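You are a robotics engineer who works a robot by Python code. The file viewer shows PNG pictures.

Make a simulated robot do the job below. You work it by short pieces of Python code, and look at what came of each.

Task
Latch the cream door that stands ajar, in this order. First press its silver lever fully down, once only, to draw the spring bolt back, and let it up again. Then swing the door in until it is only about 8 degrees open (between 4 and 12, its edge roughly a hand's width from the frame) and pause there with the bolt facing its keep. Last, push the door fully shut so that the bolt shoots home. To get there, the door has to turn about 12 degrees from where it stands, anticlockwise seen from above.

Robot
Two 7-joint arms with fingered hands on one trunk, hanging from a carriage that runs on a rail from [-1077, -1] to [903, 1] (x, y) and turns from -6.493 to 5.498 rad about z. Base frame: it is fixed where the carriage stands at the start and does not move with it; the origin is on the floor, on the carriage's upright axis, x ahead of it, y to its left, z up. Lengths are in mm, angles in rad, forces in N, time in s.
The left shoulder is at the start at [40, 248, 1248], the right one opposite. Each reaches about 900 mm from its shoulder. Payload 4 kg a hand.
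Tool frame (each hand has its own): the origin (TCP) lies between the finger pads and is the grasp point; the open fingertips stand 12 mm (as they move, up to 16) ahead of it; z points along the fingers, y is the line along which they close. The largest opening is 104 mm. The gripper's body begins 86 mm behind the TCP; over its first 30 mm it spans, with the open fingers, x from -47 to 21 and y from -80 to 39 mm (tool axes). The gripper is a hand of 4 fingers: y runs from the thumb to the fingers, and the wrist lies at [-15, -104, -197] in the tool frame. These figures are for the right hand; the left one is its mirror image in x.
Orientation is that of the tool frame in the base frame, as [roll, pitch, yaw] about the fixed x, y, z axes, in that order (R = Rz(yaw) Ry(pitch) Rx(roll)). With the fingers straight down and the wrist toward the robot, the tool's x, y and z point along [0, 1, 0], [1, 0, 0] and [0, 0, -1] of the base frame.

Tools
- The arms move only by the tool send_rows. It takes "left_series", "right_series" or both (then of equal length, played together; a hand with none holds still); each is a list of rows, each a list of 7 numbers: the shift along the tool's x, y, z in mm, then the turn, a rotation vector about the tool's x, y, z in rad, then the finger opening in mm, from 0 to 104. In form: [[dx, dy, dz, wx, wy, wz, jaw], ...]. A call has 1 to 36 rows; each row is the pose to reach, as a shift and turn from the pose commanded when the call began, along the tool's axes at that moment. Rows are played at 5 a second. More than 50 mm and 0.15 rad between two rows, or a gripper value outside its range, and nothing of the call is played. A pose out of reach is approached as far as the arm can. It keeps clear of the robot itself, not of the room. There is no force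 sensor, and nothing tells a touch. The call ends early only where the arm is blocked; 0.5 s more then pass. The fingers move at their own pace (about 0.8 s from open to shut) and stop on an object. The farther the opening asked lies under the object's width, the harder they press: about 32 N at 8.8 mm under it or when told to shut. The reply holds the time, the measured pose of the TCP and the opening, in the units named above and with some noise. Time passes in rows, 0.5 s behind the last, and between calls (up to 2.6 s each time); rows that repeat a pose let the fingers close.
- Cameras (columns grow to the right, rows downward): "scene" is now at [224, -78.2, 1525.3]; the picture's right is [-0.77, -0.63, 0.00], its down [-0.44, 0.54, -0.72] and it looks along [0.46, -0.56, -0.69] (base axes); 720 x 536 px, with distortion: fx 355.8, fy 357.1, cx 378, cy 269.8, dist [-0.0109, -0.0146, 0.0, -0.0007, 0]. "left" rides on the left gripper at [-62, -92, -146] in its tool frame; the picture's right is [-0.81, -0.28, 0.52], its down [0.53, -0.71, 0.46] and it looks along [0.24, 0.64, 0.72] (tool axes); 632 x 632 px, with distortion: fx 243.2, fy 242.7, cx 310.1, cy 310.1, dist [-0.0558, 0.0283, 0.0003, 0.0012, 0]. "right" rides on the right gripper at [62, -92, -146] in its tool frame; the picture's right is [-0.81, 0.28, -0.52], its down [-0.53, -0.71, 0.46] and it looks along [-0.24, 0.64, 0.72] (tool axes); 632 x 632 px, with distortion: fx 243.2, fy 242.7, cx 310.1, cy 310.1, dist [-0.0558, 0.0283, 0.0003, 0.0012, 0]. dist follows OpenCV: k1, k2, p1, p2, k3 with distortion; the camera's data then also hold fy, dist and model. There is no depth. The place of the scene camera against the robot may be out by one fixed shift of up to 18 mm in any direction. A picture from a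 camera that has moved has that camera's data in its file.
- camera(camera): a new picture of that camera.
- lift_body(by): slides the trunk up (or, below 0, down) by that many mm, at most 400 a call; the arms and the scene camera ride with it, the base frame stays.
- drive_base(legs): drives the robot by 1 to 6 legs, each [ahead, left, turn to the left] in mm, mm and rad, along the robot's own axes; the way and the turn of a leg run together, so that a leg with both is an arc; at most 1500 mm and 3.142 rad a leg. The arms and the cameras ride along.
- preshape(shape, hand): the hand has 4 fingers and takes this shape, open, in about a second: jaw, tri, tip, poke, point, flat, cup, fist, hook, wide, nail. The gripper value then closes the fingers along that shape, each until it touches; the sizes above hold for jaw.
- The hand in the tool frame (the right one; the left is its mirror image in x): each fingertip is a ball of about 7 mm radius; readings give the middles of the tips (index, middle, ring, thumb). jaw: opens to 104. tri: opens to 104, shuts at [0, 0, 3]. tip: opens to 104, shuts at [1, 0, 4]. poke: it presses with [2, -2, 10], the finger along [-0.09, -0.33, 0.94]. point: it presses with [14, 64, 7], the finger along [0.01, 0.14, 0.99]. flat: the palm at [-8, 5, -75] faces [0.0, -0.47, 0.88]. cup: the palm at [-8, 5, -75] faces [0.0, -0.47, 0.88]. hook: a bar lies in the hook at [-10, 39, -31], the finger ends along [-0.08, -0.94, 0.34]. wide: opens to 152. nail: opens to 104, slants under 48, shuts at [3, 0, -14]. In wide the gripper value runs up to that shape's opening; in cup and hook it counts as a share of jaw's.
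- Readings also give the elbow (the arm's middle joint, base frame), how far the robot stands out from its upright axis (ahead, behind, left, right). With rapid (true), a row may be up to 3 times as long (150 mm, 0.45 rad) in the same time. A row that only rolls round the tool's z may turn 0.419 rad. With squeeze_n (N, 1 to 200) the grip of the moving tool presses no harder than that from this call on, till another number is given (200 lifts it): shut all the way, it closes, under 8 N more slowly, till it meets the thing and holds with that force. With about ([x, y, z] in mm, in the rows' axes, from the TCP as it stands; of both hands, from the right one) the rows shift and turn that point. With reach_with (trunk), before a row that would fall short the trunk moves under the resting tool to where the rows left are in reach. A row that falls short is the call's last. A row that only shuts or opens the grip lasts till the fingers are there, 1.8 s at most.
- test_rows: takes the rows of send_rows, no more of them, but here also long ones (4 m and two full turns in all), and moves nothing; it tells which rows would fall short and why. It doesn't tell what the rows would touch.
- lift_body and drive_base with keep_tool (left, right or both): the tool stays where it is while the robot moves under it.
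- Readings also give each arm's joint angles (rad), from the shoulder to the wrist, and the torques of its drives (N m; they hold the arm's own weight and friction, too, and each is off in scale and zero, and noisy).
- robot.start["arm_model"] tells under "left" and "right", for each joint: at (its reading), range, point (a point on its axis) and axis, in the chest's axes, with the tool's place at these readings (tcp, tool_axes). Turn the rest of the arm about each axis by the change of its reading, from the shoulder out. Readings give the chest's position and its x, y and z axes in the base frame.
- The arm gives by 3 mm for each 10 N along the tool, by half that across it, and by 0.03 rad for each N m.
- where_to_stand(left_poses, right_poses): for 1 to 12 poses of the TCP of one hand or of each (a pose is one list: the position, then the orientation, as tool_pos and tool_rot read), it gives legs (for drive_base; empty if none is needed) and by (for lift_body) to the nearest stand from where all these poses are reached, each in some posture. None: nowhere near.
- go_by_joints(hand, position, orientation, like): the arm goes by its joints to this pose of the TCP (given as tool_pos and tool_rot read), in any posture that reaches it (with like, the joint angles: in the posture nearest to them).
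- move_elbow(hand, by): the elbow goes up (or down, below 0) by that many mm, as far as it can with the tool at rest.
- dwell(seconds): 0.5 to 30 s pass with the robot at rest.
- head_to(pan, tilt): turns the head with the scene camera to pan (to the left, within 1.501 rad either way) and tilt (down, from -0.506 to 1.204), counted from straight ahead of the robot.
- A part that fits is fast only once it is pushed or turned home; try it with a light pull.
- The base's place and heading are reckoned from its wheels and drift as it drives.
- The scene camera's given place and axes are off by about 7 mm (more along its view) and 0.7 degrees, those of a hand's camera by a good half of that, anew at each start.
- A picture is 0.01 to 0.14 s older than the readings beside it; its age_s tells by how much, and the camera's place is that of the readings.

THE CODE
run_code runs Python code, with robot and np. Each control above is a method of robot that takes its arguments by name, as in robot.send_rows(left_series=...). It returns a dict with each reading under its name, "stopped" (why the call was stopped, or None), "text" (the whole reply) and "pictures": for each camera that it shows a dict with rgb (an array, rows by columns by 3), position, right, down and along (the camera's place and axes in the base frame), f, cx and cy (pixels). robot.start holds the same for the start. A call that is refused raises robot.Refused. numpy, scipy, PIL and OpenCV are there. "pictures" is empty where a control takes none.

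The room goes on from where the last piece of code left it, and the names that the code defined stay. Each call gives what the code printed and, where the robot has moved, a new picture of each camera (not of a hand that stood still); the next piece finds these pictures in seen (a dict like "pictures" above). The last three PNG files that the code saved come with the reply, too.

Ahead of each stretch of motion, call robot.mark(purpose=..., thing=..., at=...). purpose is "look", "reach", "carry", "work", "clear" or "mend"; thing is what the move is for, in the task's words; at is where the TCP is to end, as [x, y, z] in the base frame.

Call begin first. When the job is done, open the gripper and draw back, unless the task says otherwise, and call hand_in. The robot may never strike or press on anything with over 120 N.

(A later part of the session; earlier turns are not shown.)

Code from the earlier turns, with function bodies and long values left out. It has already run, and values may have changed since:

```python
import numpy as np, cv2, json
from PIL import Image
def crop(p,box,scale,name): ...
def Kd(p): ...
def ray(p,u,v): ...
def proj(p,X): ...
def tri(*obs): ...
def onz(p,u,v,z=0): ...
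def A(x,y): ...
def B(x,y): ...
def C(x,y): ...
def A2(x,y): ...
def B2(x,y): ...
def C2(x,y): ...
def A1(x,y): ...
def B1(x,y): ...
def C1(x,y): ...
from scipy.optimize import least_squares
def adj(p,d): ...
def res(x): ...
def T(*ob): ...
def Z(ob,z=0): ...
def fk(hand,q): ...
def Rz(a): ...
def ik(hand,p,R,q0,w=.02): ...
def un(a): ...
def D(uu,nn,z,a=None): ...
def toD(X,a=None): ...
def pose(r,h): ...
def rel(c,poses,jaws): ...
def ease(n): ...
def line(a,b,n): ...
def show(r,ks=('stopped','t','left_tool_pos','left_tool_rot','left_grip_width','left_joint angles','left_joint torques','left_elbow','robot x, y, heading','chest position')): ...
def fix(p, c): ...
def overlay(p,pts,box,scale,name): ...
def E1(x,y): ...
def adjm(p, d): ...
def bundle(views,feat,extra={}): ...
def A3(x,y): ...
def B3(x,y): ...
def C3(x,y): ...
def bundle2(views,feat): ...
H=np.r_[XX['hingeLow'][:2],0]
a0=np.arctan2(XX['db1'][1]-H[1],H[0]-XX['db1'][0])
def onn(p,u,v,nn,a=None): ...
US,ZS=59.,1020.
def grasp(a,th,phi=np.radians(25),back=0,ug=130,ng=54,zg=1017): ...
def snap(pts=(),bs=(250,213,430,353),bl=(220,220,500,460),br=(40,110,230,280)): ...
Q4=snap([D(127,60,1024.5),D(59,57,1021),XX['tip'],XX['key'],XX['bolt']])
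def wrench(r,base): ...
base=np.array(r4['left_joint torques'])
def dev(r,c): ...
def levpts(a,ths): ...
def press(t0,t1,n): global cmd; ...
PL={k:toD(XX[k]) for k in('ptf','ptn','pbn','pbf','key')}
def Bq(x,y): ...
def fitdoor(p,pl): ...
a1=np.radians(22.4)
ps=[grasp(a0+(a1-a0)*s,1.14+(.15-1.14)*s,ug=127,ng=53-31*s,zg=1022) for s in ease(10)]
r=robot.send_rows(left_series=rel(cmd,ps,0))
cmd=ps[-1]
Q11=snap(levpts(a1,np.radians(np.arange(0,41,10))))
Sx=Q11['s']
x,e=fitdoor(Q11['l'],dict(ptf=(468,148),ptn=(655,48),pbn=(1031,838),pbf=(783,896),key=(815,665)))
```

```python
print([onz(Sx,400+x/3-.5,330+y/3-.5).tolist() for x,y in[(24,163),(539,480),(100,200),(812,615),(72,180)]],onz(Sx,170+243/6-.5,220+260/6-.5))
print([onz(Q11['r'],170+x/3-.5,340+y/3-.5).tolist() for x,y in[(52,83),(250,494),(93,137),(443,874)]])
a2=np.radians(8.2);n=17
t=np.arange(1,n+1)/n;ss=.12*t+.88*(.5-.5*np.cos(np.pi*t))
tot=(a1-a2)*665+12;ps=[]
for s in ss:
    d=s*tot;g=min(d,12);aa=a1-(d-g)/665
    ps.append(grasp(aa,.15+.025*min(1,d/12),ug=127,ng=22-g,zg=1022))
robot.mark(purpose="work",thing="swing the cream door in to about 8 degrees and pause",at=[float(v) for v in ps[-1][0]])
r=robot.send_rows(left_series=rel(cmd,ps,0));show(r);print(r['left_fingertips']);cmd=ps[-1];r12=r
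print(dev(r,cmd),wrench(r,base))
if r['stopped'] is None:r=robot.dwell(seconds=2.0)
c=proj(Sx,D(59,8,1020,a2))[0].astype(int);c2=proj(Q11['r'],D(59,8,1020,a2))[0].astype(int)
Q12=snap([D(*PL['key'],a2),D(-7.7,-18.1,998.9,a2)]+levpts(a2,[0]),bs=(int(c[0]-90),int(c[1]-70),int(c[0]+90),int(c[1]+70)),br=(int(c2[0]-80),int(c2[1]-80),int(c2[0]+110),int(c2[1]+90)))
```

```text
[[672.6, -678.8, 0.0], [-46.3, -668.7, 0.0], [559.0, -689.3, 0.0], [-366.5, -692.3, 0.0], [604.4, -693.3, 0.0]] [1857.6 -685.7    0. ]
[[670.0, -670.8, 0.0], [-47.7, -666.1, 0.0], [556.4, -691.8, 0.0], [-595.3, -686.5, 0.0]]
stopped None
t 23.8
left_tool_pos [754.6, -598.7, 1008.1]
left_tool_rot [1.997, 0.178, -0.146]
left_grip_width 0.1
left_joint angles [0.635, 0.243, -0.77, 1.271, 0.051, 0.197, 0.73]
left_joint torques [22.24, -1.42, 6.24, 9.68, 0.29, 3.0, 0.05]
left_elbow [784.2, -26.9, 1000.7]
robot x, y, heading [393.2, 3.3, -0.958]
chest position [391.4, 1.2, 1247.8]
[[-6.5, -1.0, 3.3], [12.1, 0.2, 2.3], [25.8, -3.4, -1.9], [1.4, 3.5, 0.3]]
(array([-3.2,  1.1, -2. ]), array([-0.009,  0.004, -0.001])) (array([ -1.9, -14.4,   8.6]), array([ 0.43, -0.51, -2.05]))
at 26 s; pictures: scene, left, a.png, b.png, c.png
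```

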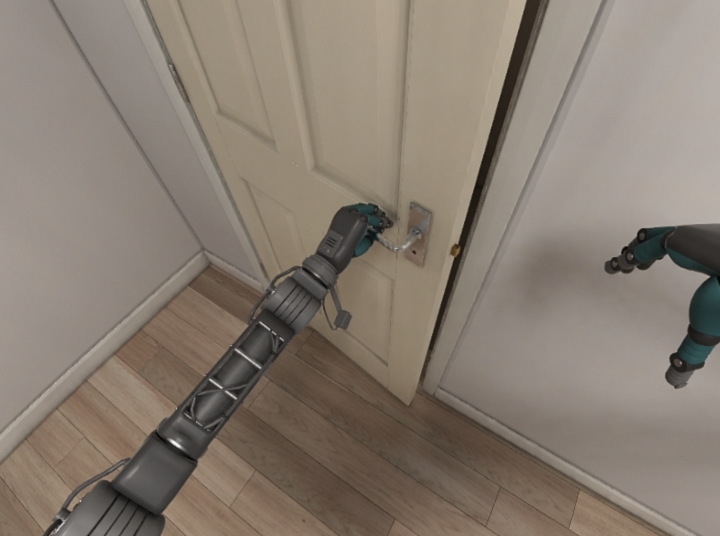

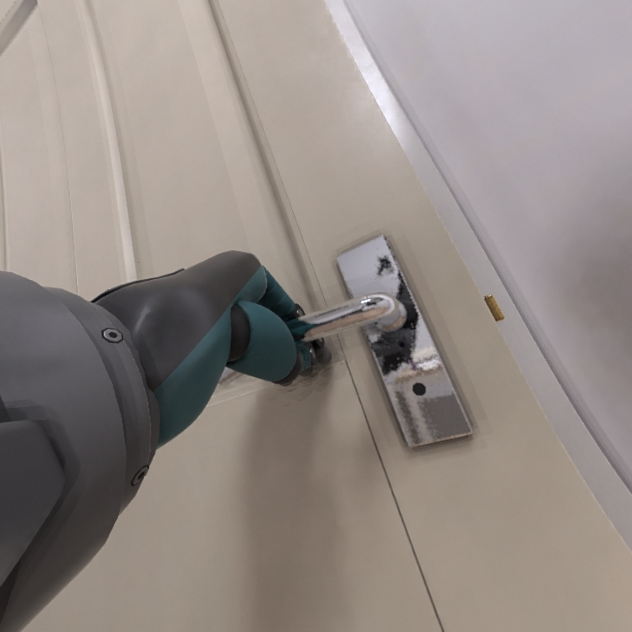

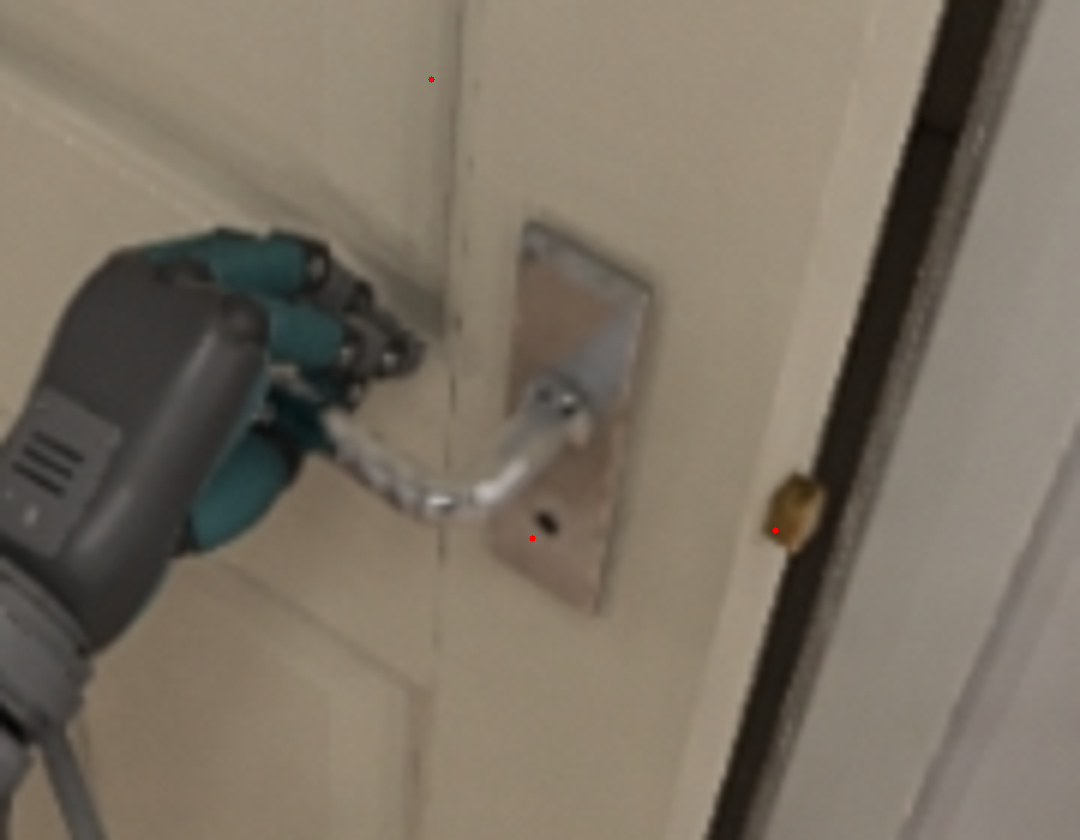

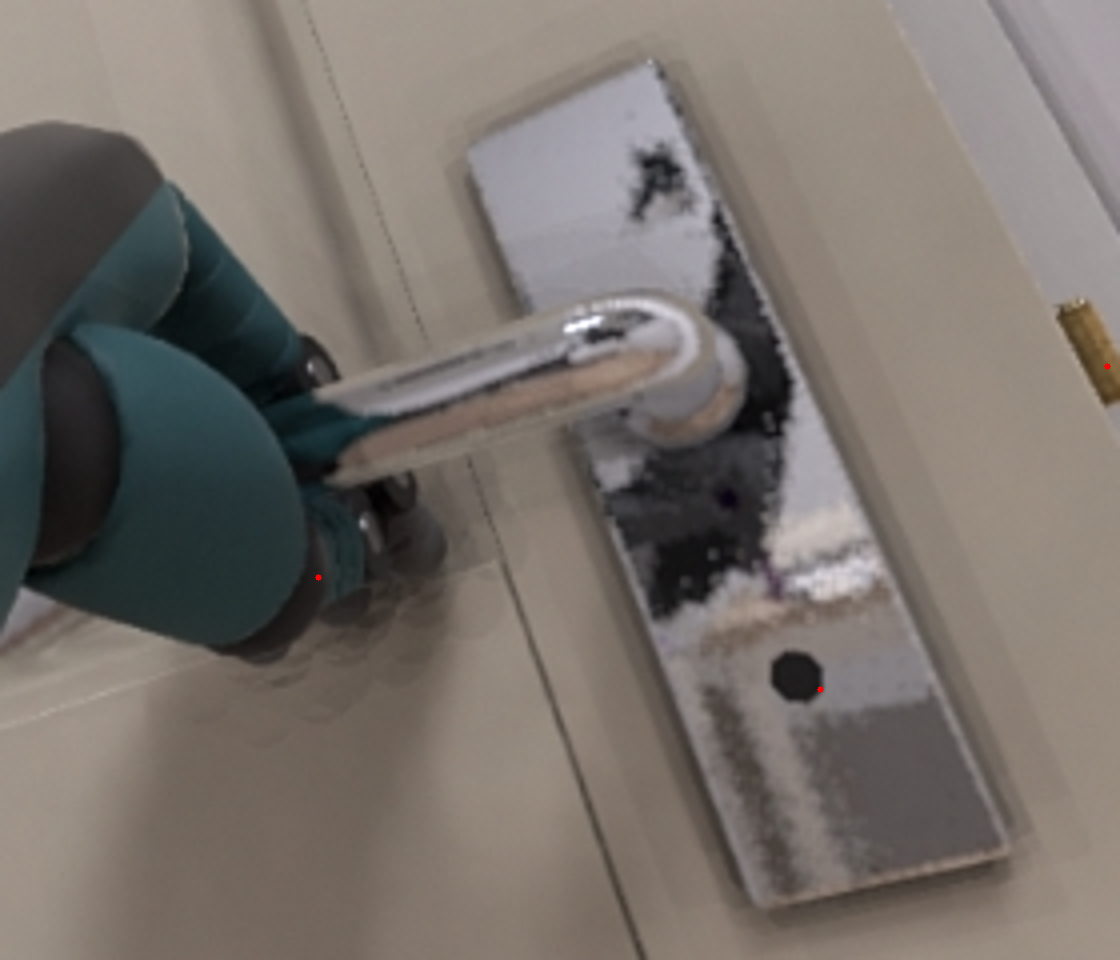

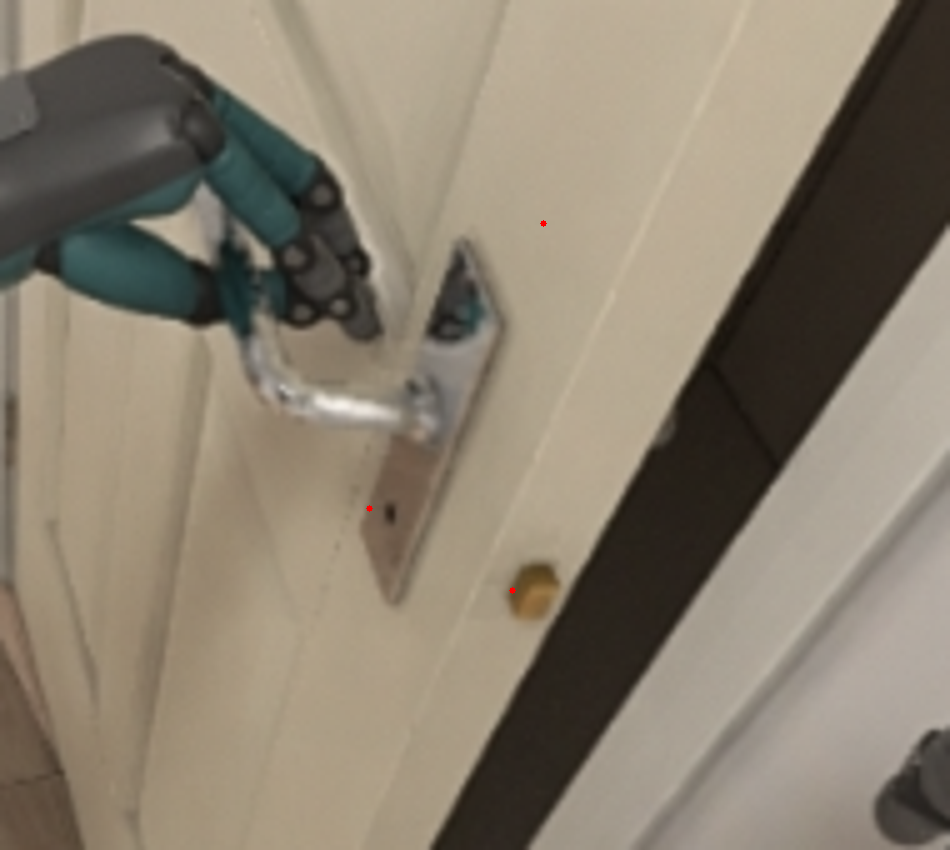

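```python
x,e=fitdoor(Q12['l'],dict(ptf=(467,156),ptn=(652,59),pbn=(1009,851),pbf=(760,908),key=(796,676)));print('door',np.degrees(x[0]),x[1:],e)
aP=x[0]
print('tcp in door',toD(r['left_tool_pos'],aP),'cmd',toD(cmd[0],aP))
for xy in[(500,392),(400,420)]:
    d=toD(onn(Q12['l'],*Bq(*xy),61,x[0]),x[0]);du,dz=d[0]-US-x[1],d[2]-ZS-x[2];print(np.hypot(du,dz),np.degrees(np.arctan2(-dz,du)))
show(r);print(r['left_fingertips'])
pb=onz(Q12['s'],407.5,405.5,3);print('bottom corner',pb,np.degrees(np.arctan2(pb[1]-H[1],H[0]-pb[0])))
print(robot.test_rows(left_series=rel(cmd,[grasp(np.radians(a),.175,ug=127,ng=10,zg=1022) for a in(6,4,2,0,-1,-2)],0))['text'])
```

```text
door 7.596043601450444 [2.46771357 2.05136765] 1.3296709008556604
tcp in door [ 123.1   17.7 1008. ] cmd [ 126.5   17.  1010.1]
22.052699347806204 -2.4654309171221334
37.013370301797835 -3.7931924476688277
stopped None
t 25.8
left_tool_pos [754.6, -598.6, 1008.0]
left_tool_rot [1.993, 0.179, -0.147]
left_grip_width 0.1
left_joint angles [0.634, 0.239, -0.766, 1.265, 0.051, 0.206, 0.728]
left_joint torques [24.89, -1.82, 6.18, 11.17, 0.62, 4.15, 0.1]
left_elbow [783.4, -27.5, 999.7]
robot x, y, heading [393.3, 3.3, -0.958]
chest position [391.5, 1.3, 1247.8]
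[[-6.9, -1.4, 3.2], [10.6, -0.9, 4.0], [25.9, -3.2, -2.8], [1.4, 5.3, -1.1]]
bottom corner [ 629.6 -600.6    3. ] 7.541240588313184
every row is in reach
left fingertips at the last pose, as now bent (base frame): [[741.0, -720.0, 1009.0], [759.0, -719.0, 1006.0], [774.0, -712.0, 1003.0], [751.0, -718.0, 1015.0]]
at 28 s; pictures: scene
```

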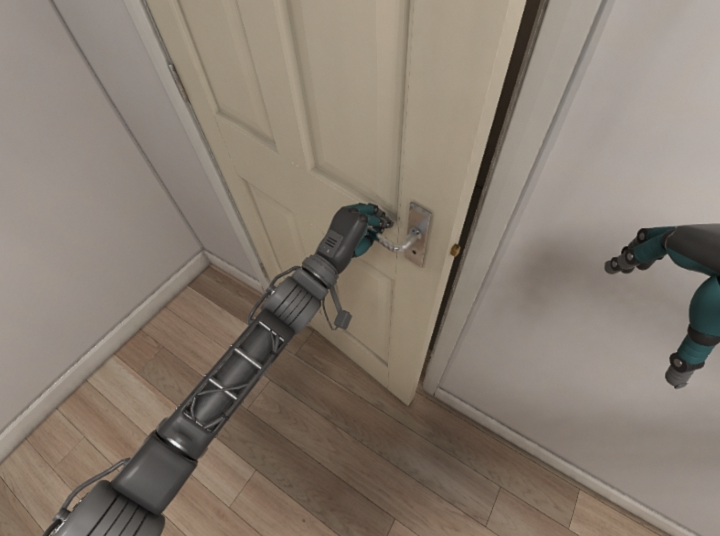

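```python
a3=np.radians(-0.8);n=12
t=np.arange(1,n+1)/n;ss=.25*t+.75*(.5-.5*np.cos(np.pi*t))
ps=[grasp(a2+(a3-a2)*s,.175+.03*min(1,s*5),ug=127,ng=10,zg=1022) for s in ss]
robot.mark(purpose="work",thing="push the cream door fully shut",at=[float(v) for v in ps[-1][0]])
r=robot.send_rows(left_series=rel(cmd,ps,0));show(r);print(r['left_fingertips']);cmd=ps[-1];r13=r
print(dev(r,cmd),wrench(r,base))
c=proj(Sx,D(59,8,1020,0))[0].astype(int);c2=proj(Q11['r'],D(59,8,1020,0))[0].astype(int)
BS=(int(c[0]-90),int(c[1]-70),int(c[0]+90),int(c[1]+70));BR=(int(c2[0]-80),int(c2[1]-80),int(c2[0]+110),int(c2[1]+90))
Q13=snap([D(*PL['key'],0)],bs=BS,br=BR,bl=(270,220,550,460))
```

```text
stopped stopped in row 12 (left hand): the arm was blocked; the commanded pose is now the measured one
t 31.5
left_tool_pos [748.8, -675.3, 1008.2]
left_tool_rot [1.982, 0.207, -0.007]
left_grip_width 0.1
left_joint angles [0.731, -0.091, -0.581, 0.878, 0.049, 0.257, 0.485]
left_joint torques [26.51, -4.03, 3.42, 11.31, 0.36, 3.01, -0.06]
left_elbow [713.9, -107.2, 1023.3]
robot x, y, heading [393.3, 3.4, -0.956]
chest position [391.5, 2.6, 1247.6]
[[-7.5, -3.2, 2.6], [10.6, -0.9, 4.0], [25.9, -3.2, -2.8], [1.4, 5.3, -1.1]]
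(array([-0.4, 28.7,  0.1]), array([-0.025,  0.002, -0.016])) (array([ -1.8, -27.2,   9.6]), array([ 0.03, -0.48, -1.65]))
at 31 s; pictures: scene, left, a.png, b.png, c.png
```

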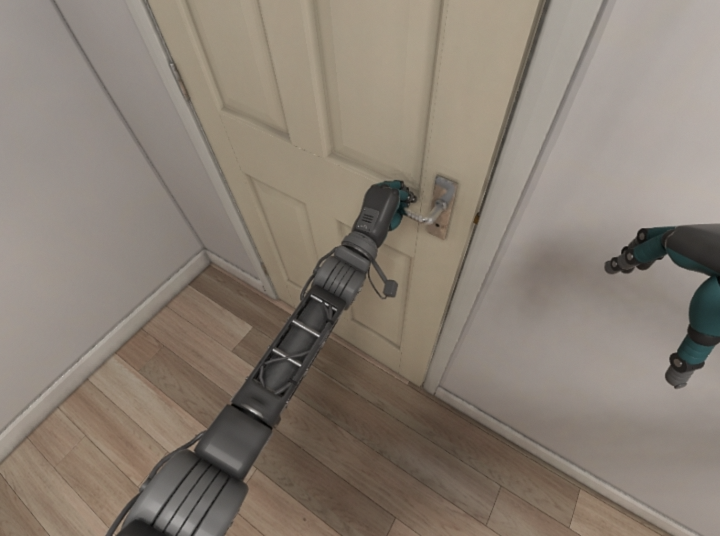

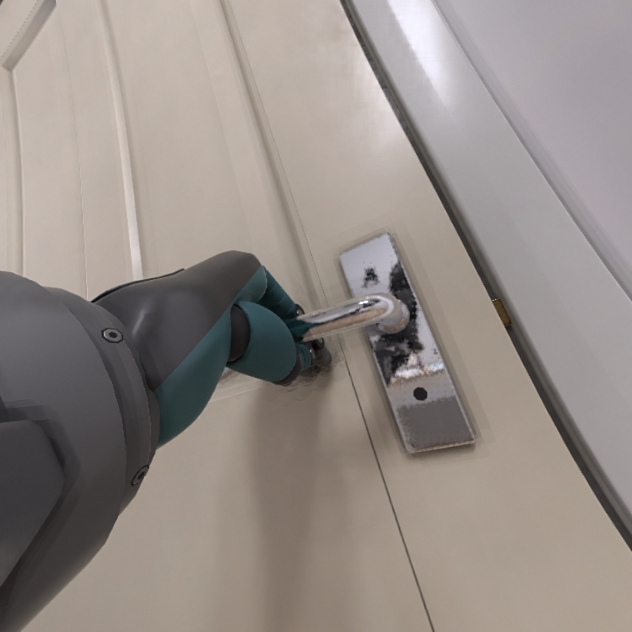

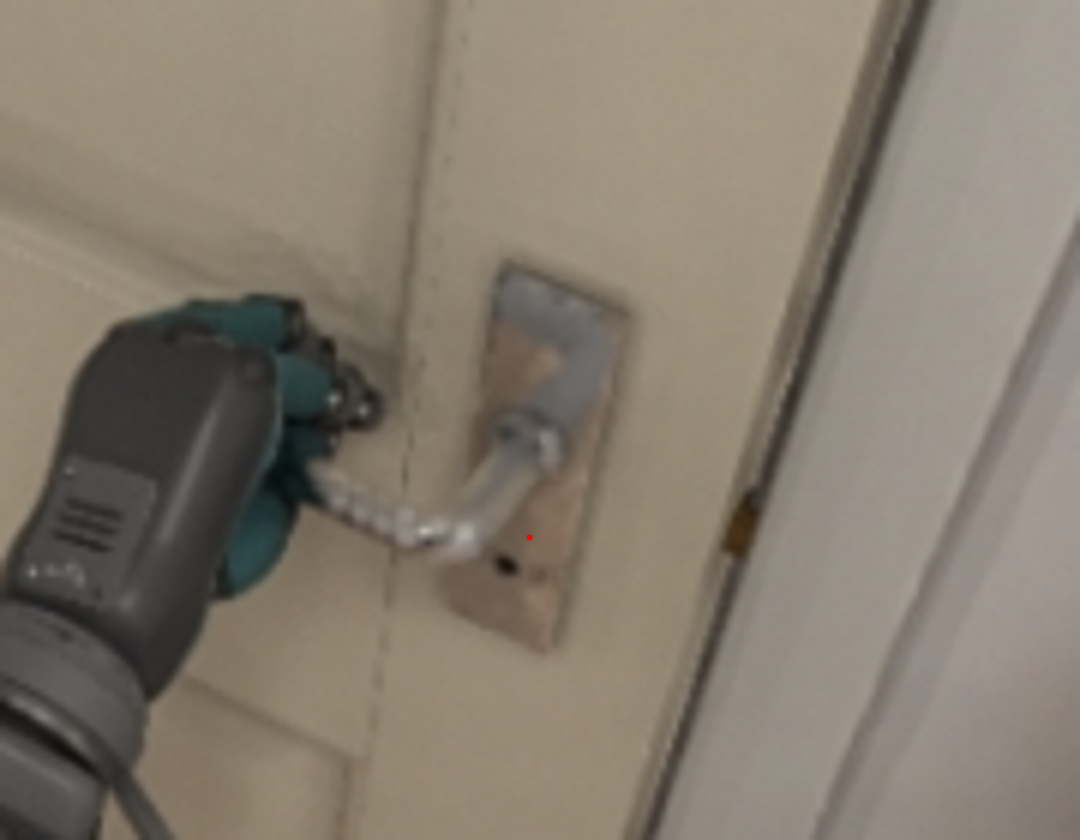

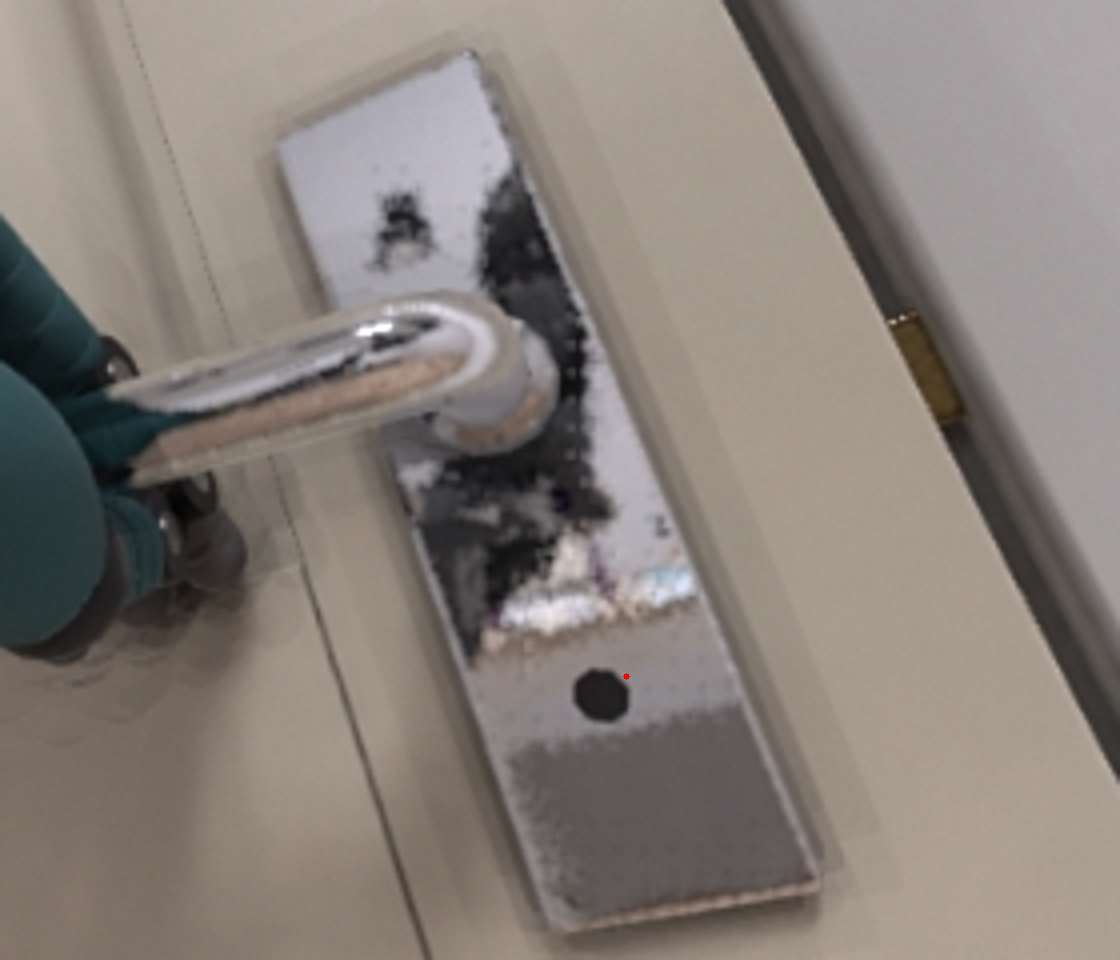

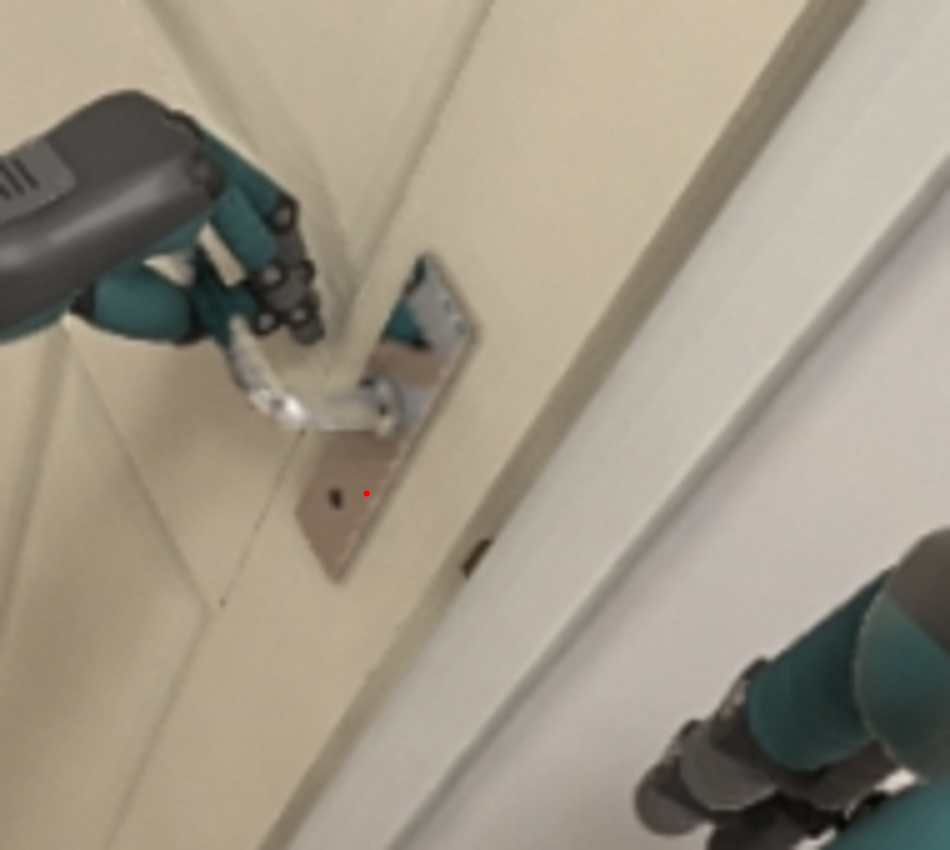

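```python
print(r13['text'])
def Bq(x,y):return 270+x/4-.5,220+y/4-.5
x,e=fitdoor(Q13['l'],dict(ptf=(277,146),ptn=(472,50),pbn=(820,882),pbf=(562,932),key=(601,694)));print('door',np.degrees(x[0]),x[1:],e)
aS=x[0];print('tcp in door',toD(r13['left_tool_pos'],aS))
def enh(p,box,scale,name,g=.6):
    im=np.asarray(p['rgb']).astype(float)[box[1]:box[3],box[0]:box[2]]
    im=(255*(im/255)**g).astype(np.uint8)
    Image.fromarray(im).resize((im.shape[1]*scale,im.shape[0]*scale),Image.BICUBIC).save(name)
enh(Q13['l'],(470,270,550,350),12,'a.png')
enh(Q13['s'],(250,270,460,420),5,'b.png',.8)
enh(Q13['r'],(140,330,260,430),8,'c.png',.8)
```

```text
t: 31.5
left_tool_pos: [748.8, -675.3, 1008.2]
left_tool_rot: [1.982, 0.207, -0.007]
left_grip_width: 0.1
left_shape: jaw
left_fingertips: [[-7.5, -3.2, 2.6], [10.6, -0.9, 4.0], [25.9, -3.2, -2.8], [1.4, 5.3, -1.1]]
left_joint angles: [0.731, -0.091, -0.581, 0.878, 0.049, 0.257, 0.485]
left_joint torques: [26.51, -4.03, 3.42, 11.31, 0.36, 3.01, -0.06]
left_elbow: [713.9, -107.2, 1023.3]
right_tool_pos: [399.1, -479.6, 1191.7]
right_tool_rot: [-3.141, 0.002, 0.611]
right_grip_width: 103.5
right_shape: jaw
right_fingertips: [[5.9, 57.7, 2.9], [-10.4, 58.4, 4.3], [-28.0, 58.9, -0.9], [0.3, -59.1, 1.6]]
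right_joint angles: [0.028, 1.904, 0.419, 2.428, 1.583, -1.222, 1.021]
right_joint torques: [4.55, 8.36, 4.98, -2.64, -0.49, 0.37, 0.01]
right_elbow: [-22.0, -367.9, 1365.6]
left joints allow a turn about the tool's z of: [1.222, -0.349]
trunk travel left (down, up): [-449.0, 314.0]
robot x, y, heading: [393.3, 3.4, -0.956]
stands out: [783.0, 94.0, 311.0, 629.0]
chest position: [391.5, 2.6, 1247.6]
chest axes: [[0.5735, -0.8192, -0.0021], [0.8192, 0.5735, 0.0008], [0.0005, -0.0022, 1.0]]
head pan, tilt: [-0.051, 0.951]
stopped in row 12 (left hand): the arm was blocked; the commanded pose is now the measured one
door 89.51674706683038 [-1.40741471e+10  5.62885498e+08] 122.70000251625783
tcp in door [ 757.6 -666.9 1008.2]
at 31 s; pictures: a.png, b.png, c.png
```

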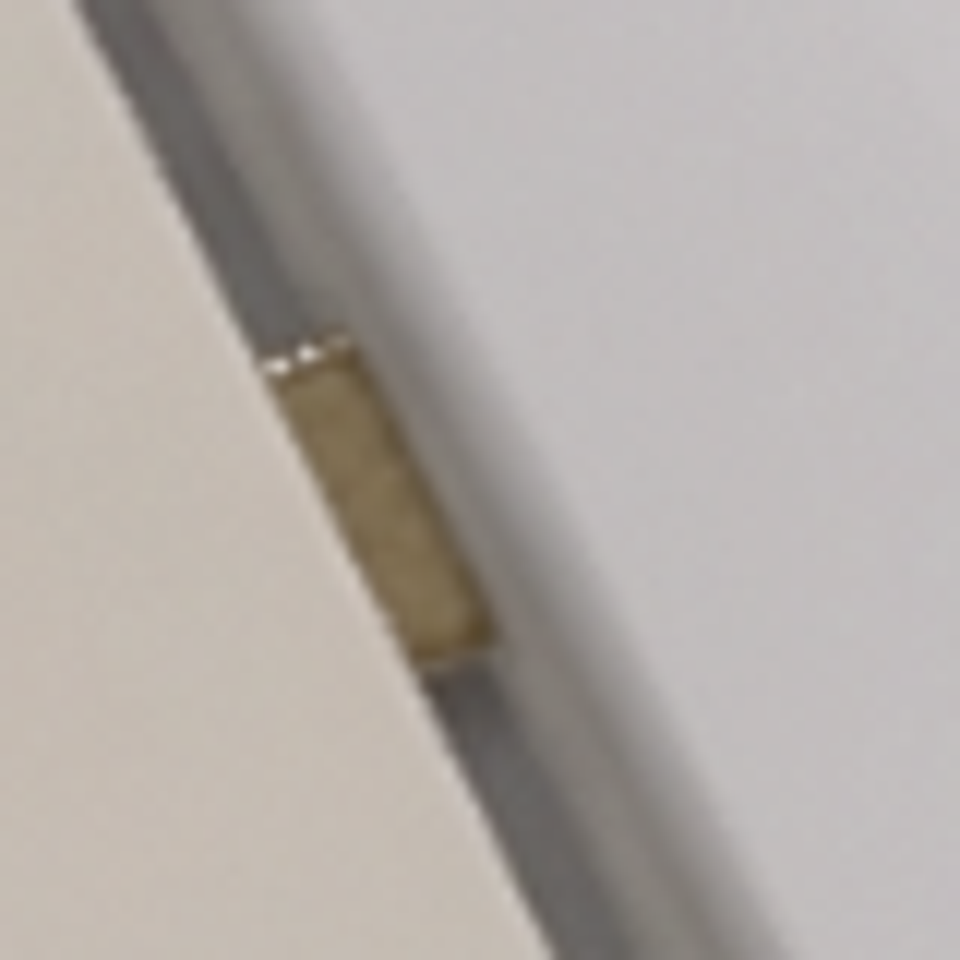

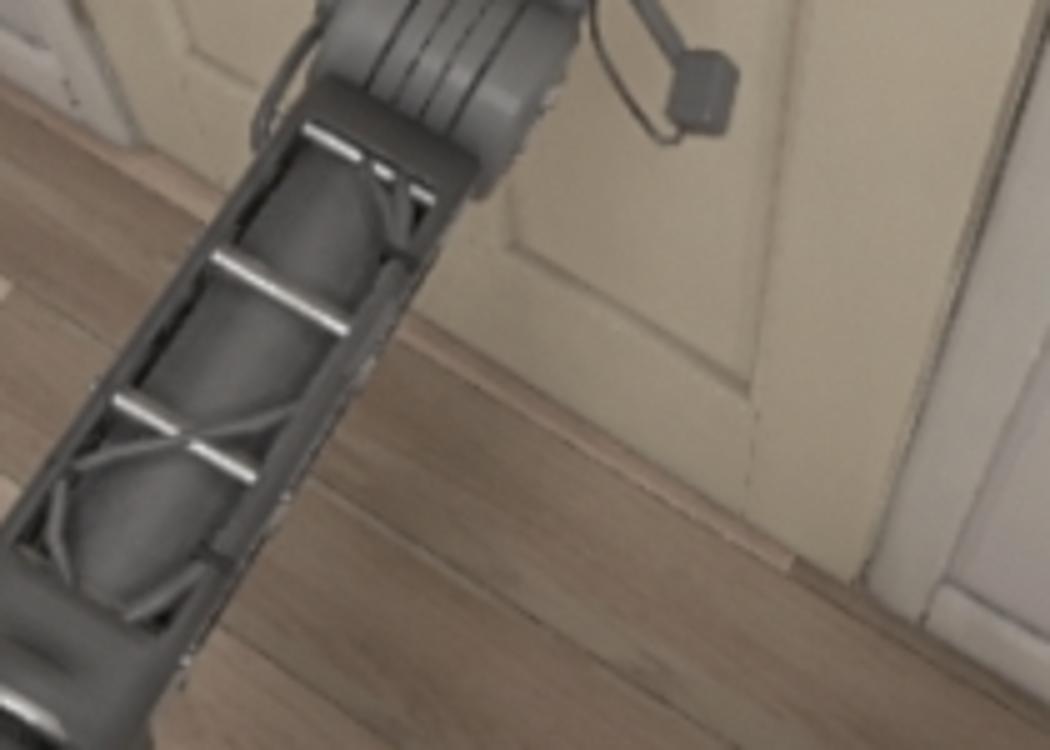

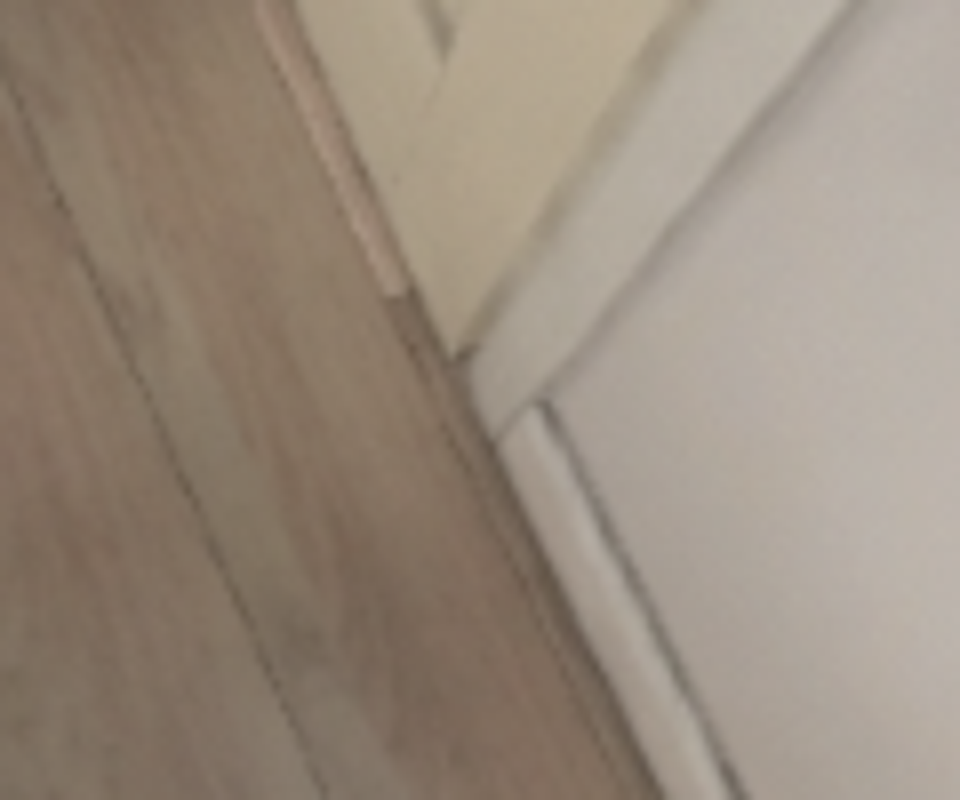

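```python
def fitdoor(p,pl,ai=0.):
    def f(x):return np.concatenate([proj(p,D(PL[k][0]+x[1],PL[k][1],PL[k][2]+x[2],x[0]))[0]-Bq(*v) for k,v in pl.items()])
    o=least_squares(f,[ai,0,0],x_scale=[.001,1,1]);return o.x,np.abs(o.fun).max()
x,e=fitdoor(Q13['l'],dict(ptf=(277,146),ptn=(472,50),pbn=(820,882),pbf=(562,932),key=(601,694)));print('door',np.degrees(x[0]),x[1:],e)
aS=x[0];print('tcp in door',toD(r13['left_tool_pos'],aS))
def Sb(x,y):return 250+x/5-.5,270+y/5-.5
def Rc(x,y):return 140+x/8-.5,330+y/8-.5
print('seam',[onz(Q13['s'],*Sb(*p)).tolist() for p in[(0,108),(205,225),(398,338),(788,571)]])
print('door bottom',[onz(Q13['s'],*Sb(*p),6).tolist() for p in[(150,146),(225,192),(415,311),(797,555),(850,586)]])
print('casing',[onz(Q13['s'],*Sb(*p)).tolist() for p in[(90,130),(135,148),(868,592),(918,624)]])
print('right: seam',[onz(Q13['r'],*Rc(*p)).tolist() for p in[(255,15),(388,297)]],'door',[onz(Q13['r'],*Rc(*p),6).tolist() for p in[(295,5),(410,285),(450,362)]],'casing',[onz(Q13['r'],*Rc(*p)).tolist() for p in[(468,385),(493,443)]])
key=tri((Q13['l'],*Bq(601,694)),(Q13['s'],BS[0]+506/6-.5,BS[1]+566/6-.5),(Q13['r'],BR[0]+336/5-.5,BR[1]+498/5-.5));print(key)
```

```text
door 1.337888673868417 [3.93217658 1.86304653] 1.849778534718041
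tcp in door [ 125.    13.8 1008.2]
seam [[1558.6, -661.0, 0.0], [1302.2, -667.8, 0.0], [1078.6, -671.3, 0.0], [674.7, -673.8, 0.0]]
door bottom [[1400.1, -704.3, 6.0], [1305.7, -703.4, 6.0], [1079.0, -699.1, 6.0], [674.2, -687.6, 6.0], [624.1, -688.2, 6.0]]
casing [[1465.6, -689.1, 0.0], [1414.5, -696.9, 0.0], [609.3, -693.6, 0.0], [561.9, -692.1, 0.0]]
right: seam [[879.6, -671.7, 0.0], [670.3, -671.9, 0.0]] door [[875.5, -694.9, 6.0], [670.7, -685.2, 6.0], [614.5, -686.9, 6.0]] casing [[597.1, -692.0, 0.0], [556.6, -690.4, 0.0]]
(array([ 684.7, -682.3,  964.5]), [3.2, 1.1, 2.2])
at 31 s; pictures: none, as the robot has not moved
```

```python
cmd=pose(r13,'left')
def hp(u,n,z,roll=0.,a=None,phi=25):
    a=aS if a is None else a
    R=grasp(a,roll,phi=np.radians(phi))[1];return D(u,n,z,a),R
way=[(125,19,1008,.205,22),(125,27,1010,.19,46),(125,40,1014,.15,60),(125,58,1020,.10,60),(123,79,1030,.05,60),(116,95,1050,.02,60),(102,98,1078,0,55),(84,88,1104,0,48),(68,72,1122,0,42),(60,58,1130,0,40)]
ps=[hp(*w[:4]) for w in way];jw=[w[4] for w in way]
rows=rel(cmd,ps,jw)
print(np.round(rows,2))
print(robot.test_rows(left_series=rel(cmd,ps+[hp(60,n_,1130) for n_ in(20,-10,-40,-60)],jw+[0]*4))['text'])
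```

```text
[[ 1.2000e-01 -2.2400e+00 -4.6800e+00  3.0000e-02 -1.0000e-02  1.0000e-02
   2.2000e+01]
 [-1.6000e-01 -3.6100e+00 -1.2810e+01  3.0000e-02 -1.0000e-02  2.0000e-02
   4.6000e+01]
 [-7.8000e-01 -5.1800e+00 -2.6300e+01  3.0000e-02  1.0000e-02  6.0000e-02
   6.0000e+01]
 [-1.7200e+00 -6.9400e+00 -4.5170e+01  3.0000e-02  3.0000e-02  1.0000e-01
   6.0000e+01]
 [-5.4000e+00 -6.6800e+00 -6.8220e+01  3.0000e-02  5.0000e-02  1.5000e-01
   6.0000e+01]
 [-1.6100e+01  3.5500e+00 -9.0260e+01  3.0000e-02  6.0000e-02  1.8000e-01
   6.0000e+01]
 [-3.5510e+01  2.4750e+01 -1.0303e+02  3.0000e-02  7.0000e-02  2.0000e-01
   5.5000e+01]
 [-5.8620e+01  4.8530e+01 -1.0281e+02  3.0000e-02  7.0000e-02  2.0000e-01
   4.8000e+01]
 [-7.8240e+01  6.7900e+01 -9.4090e+01  3.0000e-02  7.0000e-02  2.0000e-01
   4.2000e+01]
 [-8.7930e+01  7.9070e+01 -8.3840e+01  3.0000e-02  7.0000e-02  2.0000e-01
   4.0000e+01]]
every row is in reach
left fingertips at the last pose, as now bent (base frame): [[676.0, -752.0, 1129.0], [694.0, -754.0, 1130.0], [709.0, -748.0, 1130.0], [684.0, -753.0, 1138.0]]
at 31 s; pictures: scene
```

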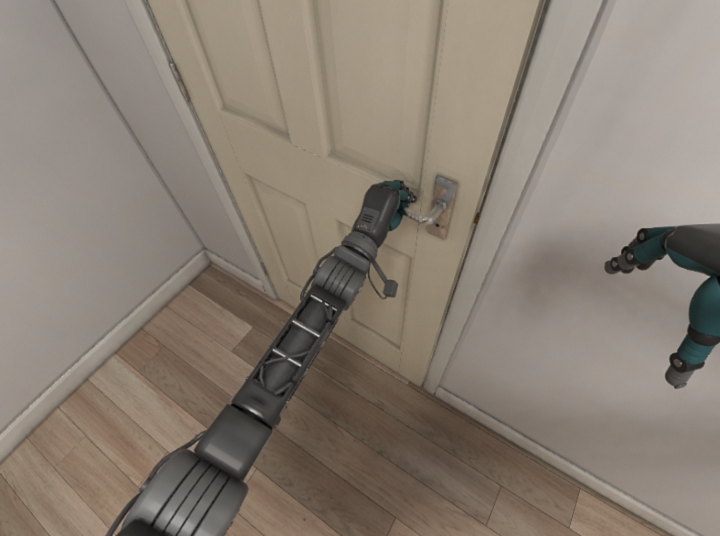

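```python
robot.mark(purpose="mend",thing="let go of the silver lever and move to the door's stile",at=[float(v) for v in ps[-1][0]])
r=robot.send_rows(left_series=rows);show(r);print(r['left_fingertips']);cmd=ps[-1];r14=r
print(dev(r,cmd))
if r['stopped'] is None:
    r=robot.preshape(shape='fist',hand='left');show(r);print(r['left_fingertips']);r15=r
Q15=snap([D(*PL['key'],aS)],bs=(BS[0]-20,BS[1]-30,BS[2]-20,BS[3]-30),br=(BR[0]-20,BR[1]-50,BR[2]-20,BR[3]-40),bl=(270,270,550,550))
```

```text
stopped None
t 34.0
left_tool_pos [687.7, -633.4, 1131.0]
left_tool_rot [2.009, 0.006, -0.02]
left_grip_width 38.3
left_joint angles [0.672, 0.016, -0.667, 1.464, -0.028, -0.222, 0.447]
left_joint torques [17.32, -1.71, 3.24, 7.48, -0.07, 1.55, -0.11]
left_elbow [733.7, -78.7, 1009.2]
robot x, y, heading [393.3, 3.4, -0.956]
chest position [391.9, 1.7, 1247.2]
[[-5.6, 23.6, 2.8], [11.2, 24.5, 4.0], [26.8, 28.5, 0.3], [-1.6, -23.8, 2.1]]
(array([ 2.9, -3.8,  1. ]), array([0.002, 0.006, 0.003]))
stopped None
t 35.6
left_tool_pos [687.8, -633.3, 1130.9]
left_tool_rot [2.009, 0.006, -0.02]
left_grip_width 0.1
left_joint angles [0.67, 0.016, -0.667, 1.464, -0.028, -0.22, 0.447]
left_joint torques [17.62, -1.87, 3.69, 6.25, 0.02, 1.5, -0.07]
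left_elbow [731.2, -79.1, 1008.4]
robot x, y, heading [393.2, 3.4, -0.956]
chest position [391.9, 1.6, 1247.2]
[[-5.6, -5.1, -57.5], [10.0, -7.9, -52.6], [23.8, -10.2, -57.1], [-21.0, 20.5, -19.6]]
at 36 s; pictures: scene, left, a.png, b.png, c.png
```

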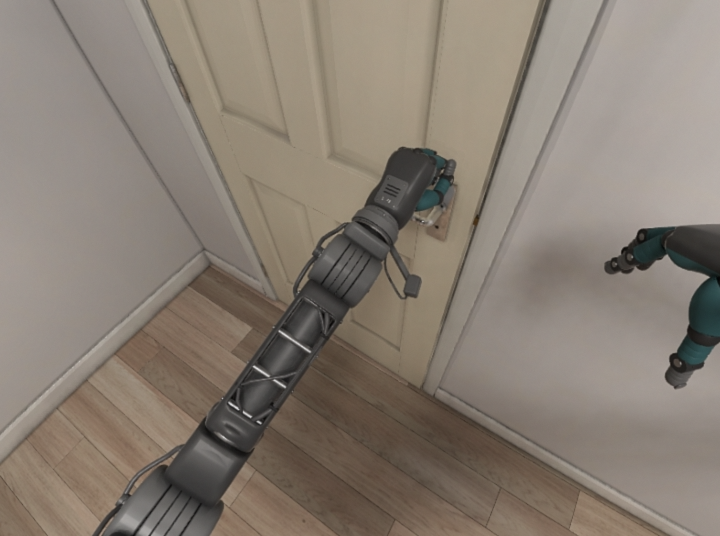

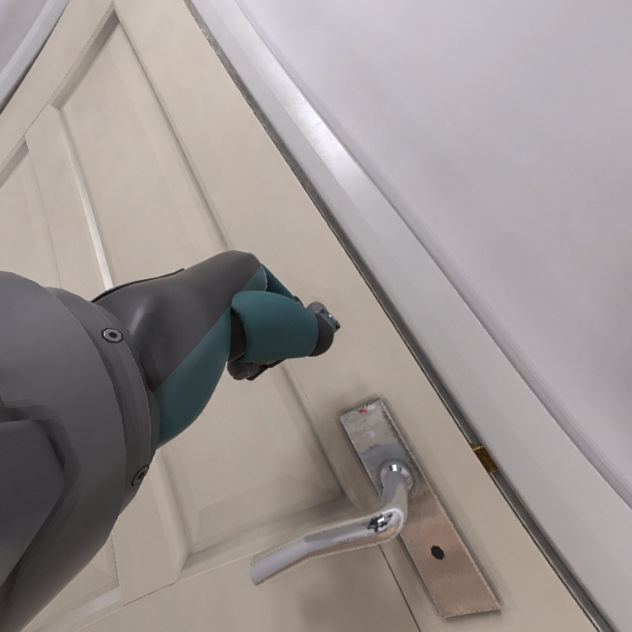

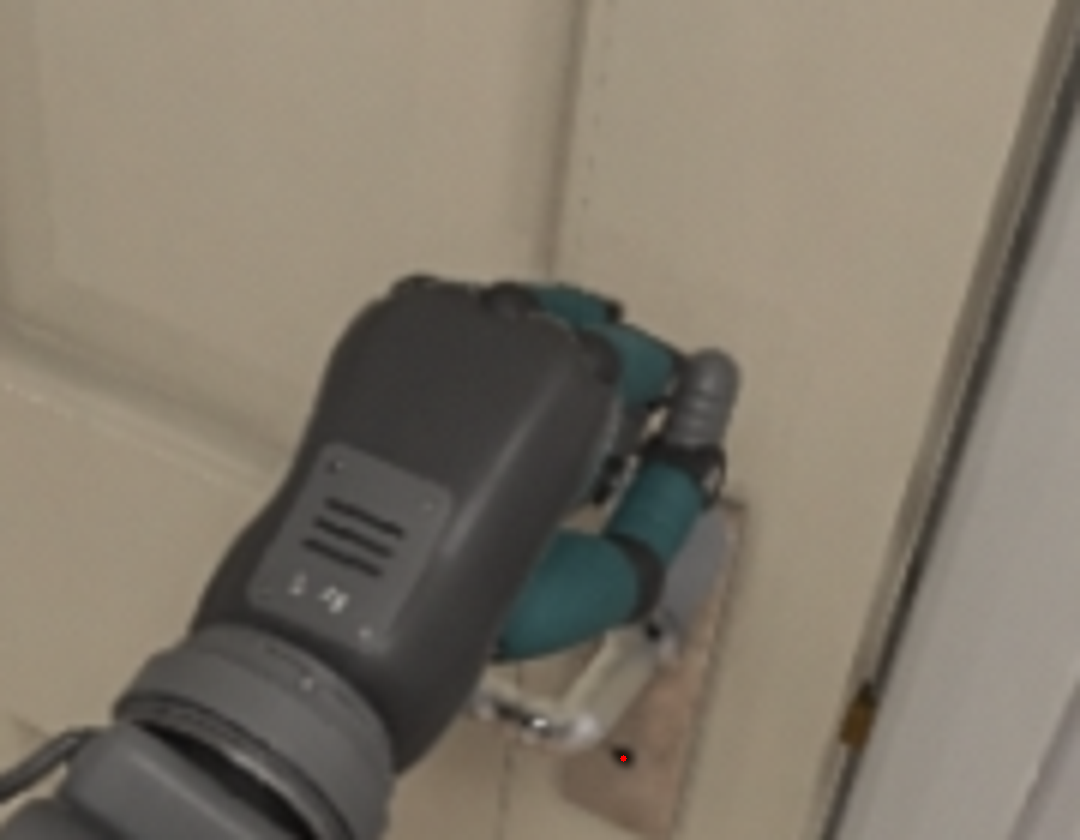

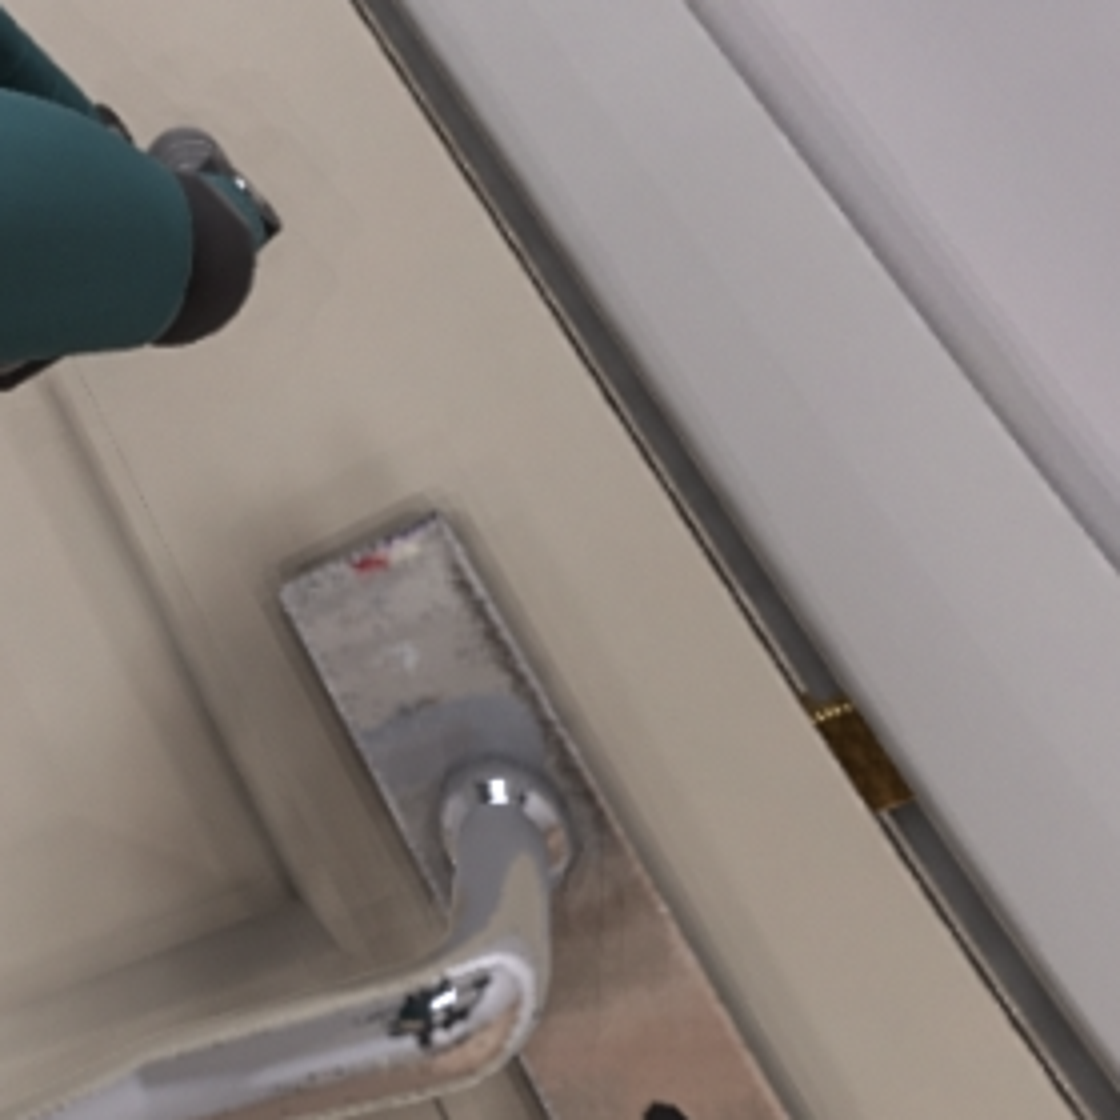

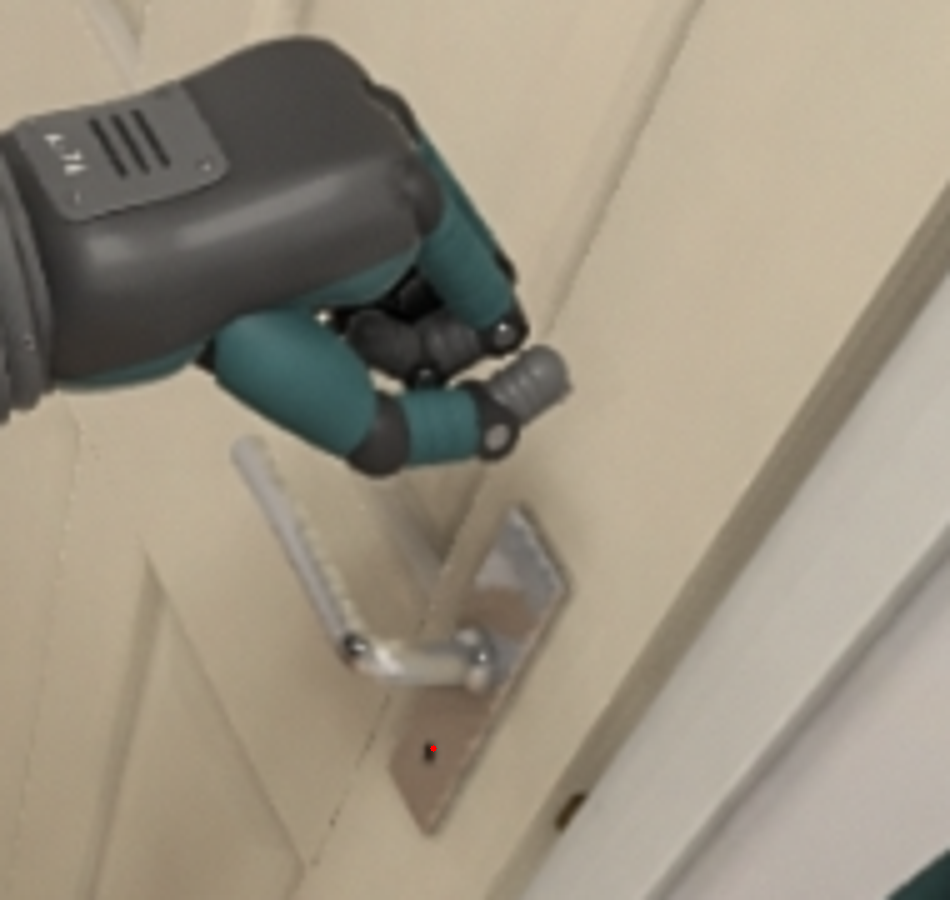

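```python
cmd=pose(r15,'left');base=(np.array(r14['left_joint torques'])+np.array(r15['left_joint torques']))/2
print(toD(cmd[0],aS))
def push(n1,nrows,purpose="work"):
    global cmd
    tgt=hp(62,n1,1131)
    robot.mark(purpose=purpose,thing="push the cream door fully shut",at=[float(v) for v in tgt[0]])
    r=robot.send_rows(left_series=rel(cmd,line(cmd,tgt,nrows),0));show(r);print(r['left_fingertips']);cmd=tgt
    print('tcp in door',toD(r['left_tool_pos'],aS),dev(r,cmd),wrench(r,base));return r
def snap2():return snap([D(*PL['key'],aS),D(*PL['key'],0)],bs=(BS[0]-20,BS[1]-30,BS[2]-20,BS[3]-30),br=(BR[0]-20,BR[1]-50,BR[2]-20,BR[3]-40),bl=(290,330,600,632))
r16=push(-18,7)
Q16=snap2()
```

```text
[  63.    54.4 1130.9]
stopped None
t 37.6
left_tool_pos [682.9, -695.8, 1128.7]
left_tool_rot [1.991, -0.005, -0.038]
left_grip_width 96.1
left_joint angles [0.836, -0.126, -0.667, 1.096, -0.18, -0.042, 0.588]
left_joint torques [25.6, -5.49, 3.59, 7.66, -0.03, 0.94, -0.08]
left_elbow [714.5, -130.7, 1049.7]
robot x, y, heading [393.3, 3.4, -0.956]
chest position [391.3, 3.6, 1246.6]
[[-6.1, -5.3, -58.1], [9.9, -7.0, -58.5], [25.6, -9.6, -63.3], [-19.7, 18.8, -25.2]]
tcp in door [  59.6   -8.2 1128.7] (array([-2.2,  9.8, -2.3]), array([-0.016, -0.005, -0.015])) (array([  0.5, -27.8,   9.3]), array([ 2.11, -0.2 , -0.49]))
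at 38 s; pictures: scene, right, left, a.png, b.png, c.png
```

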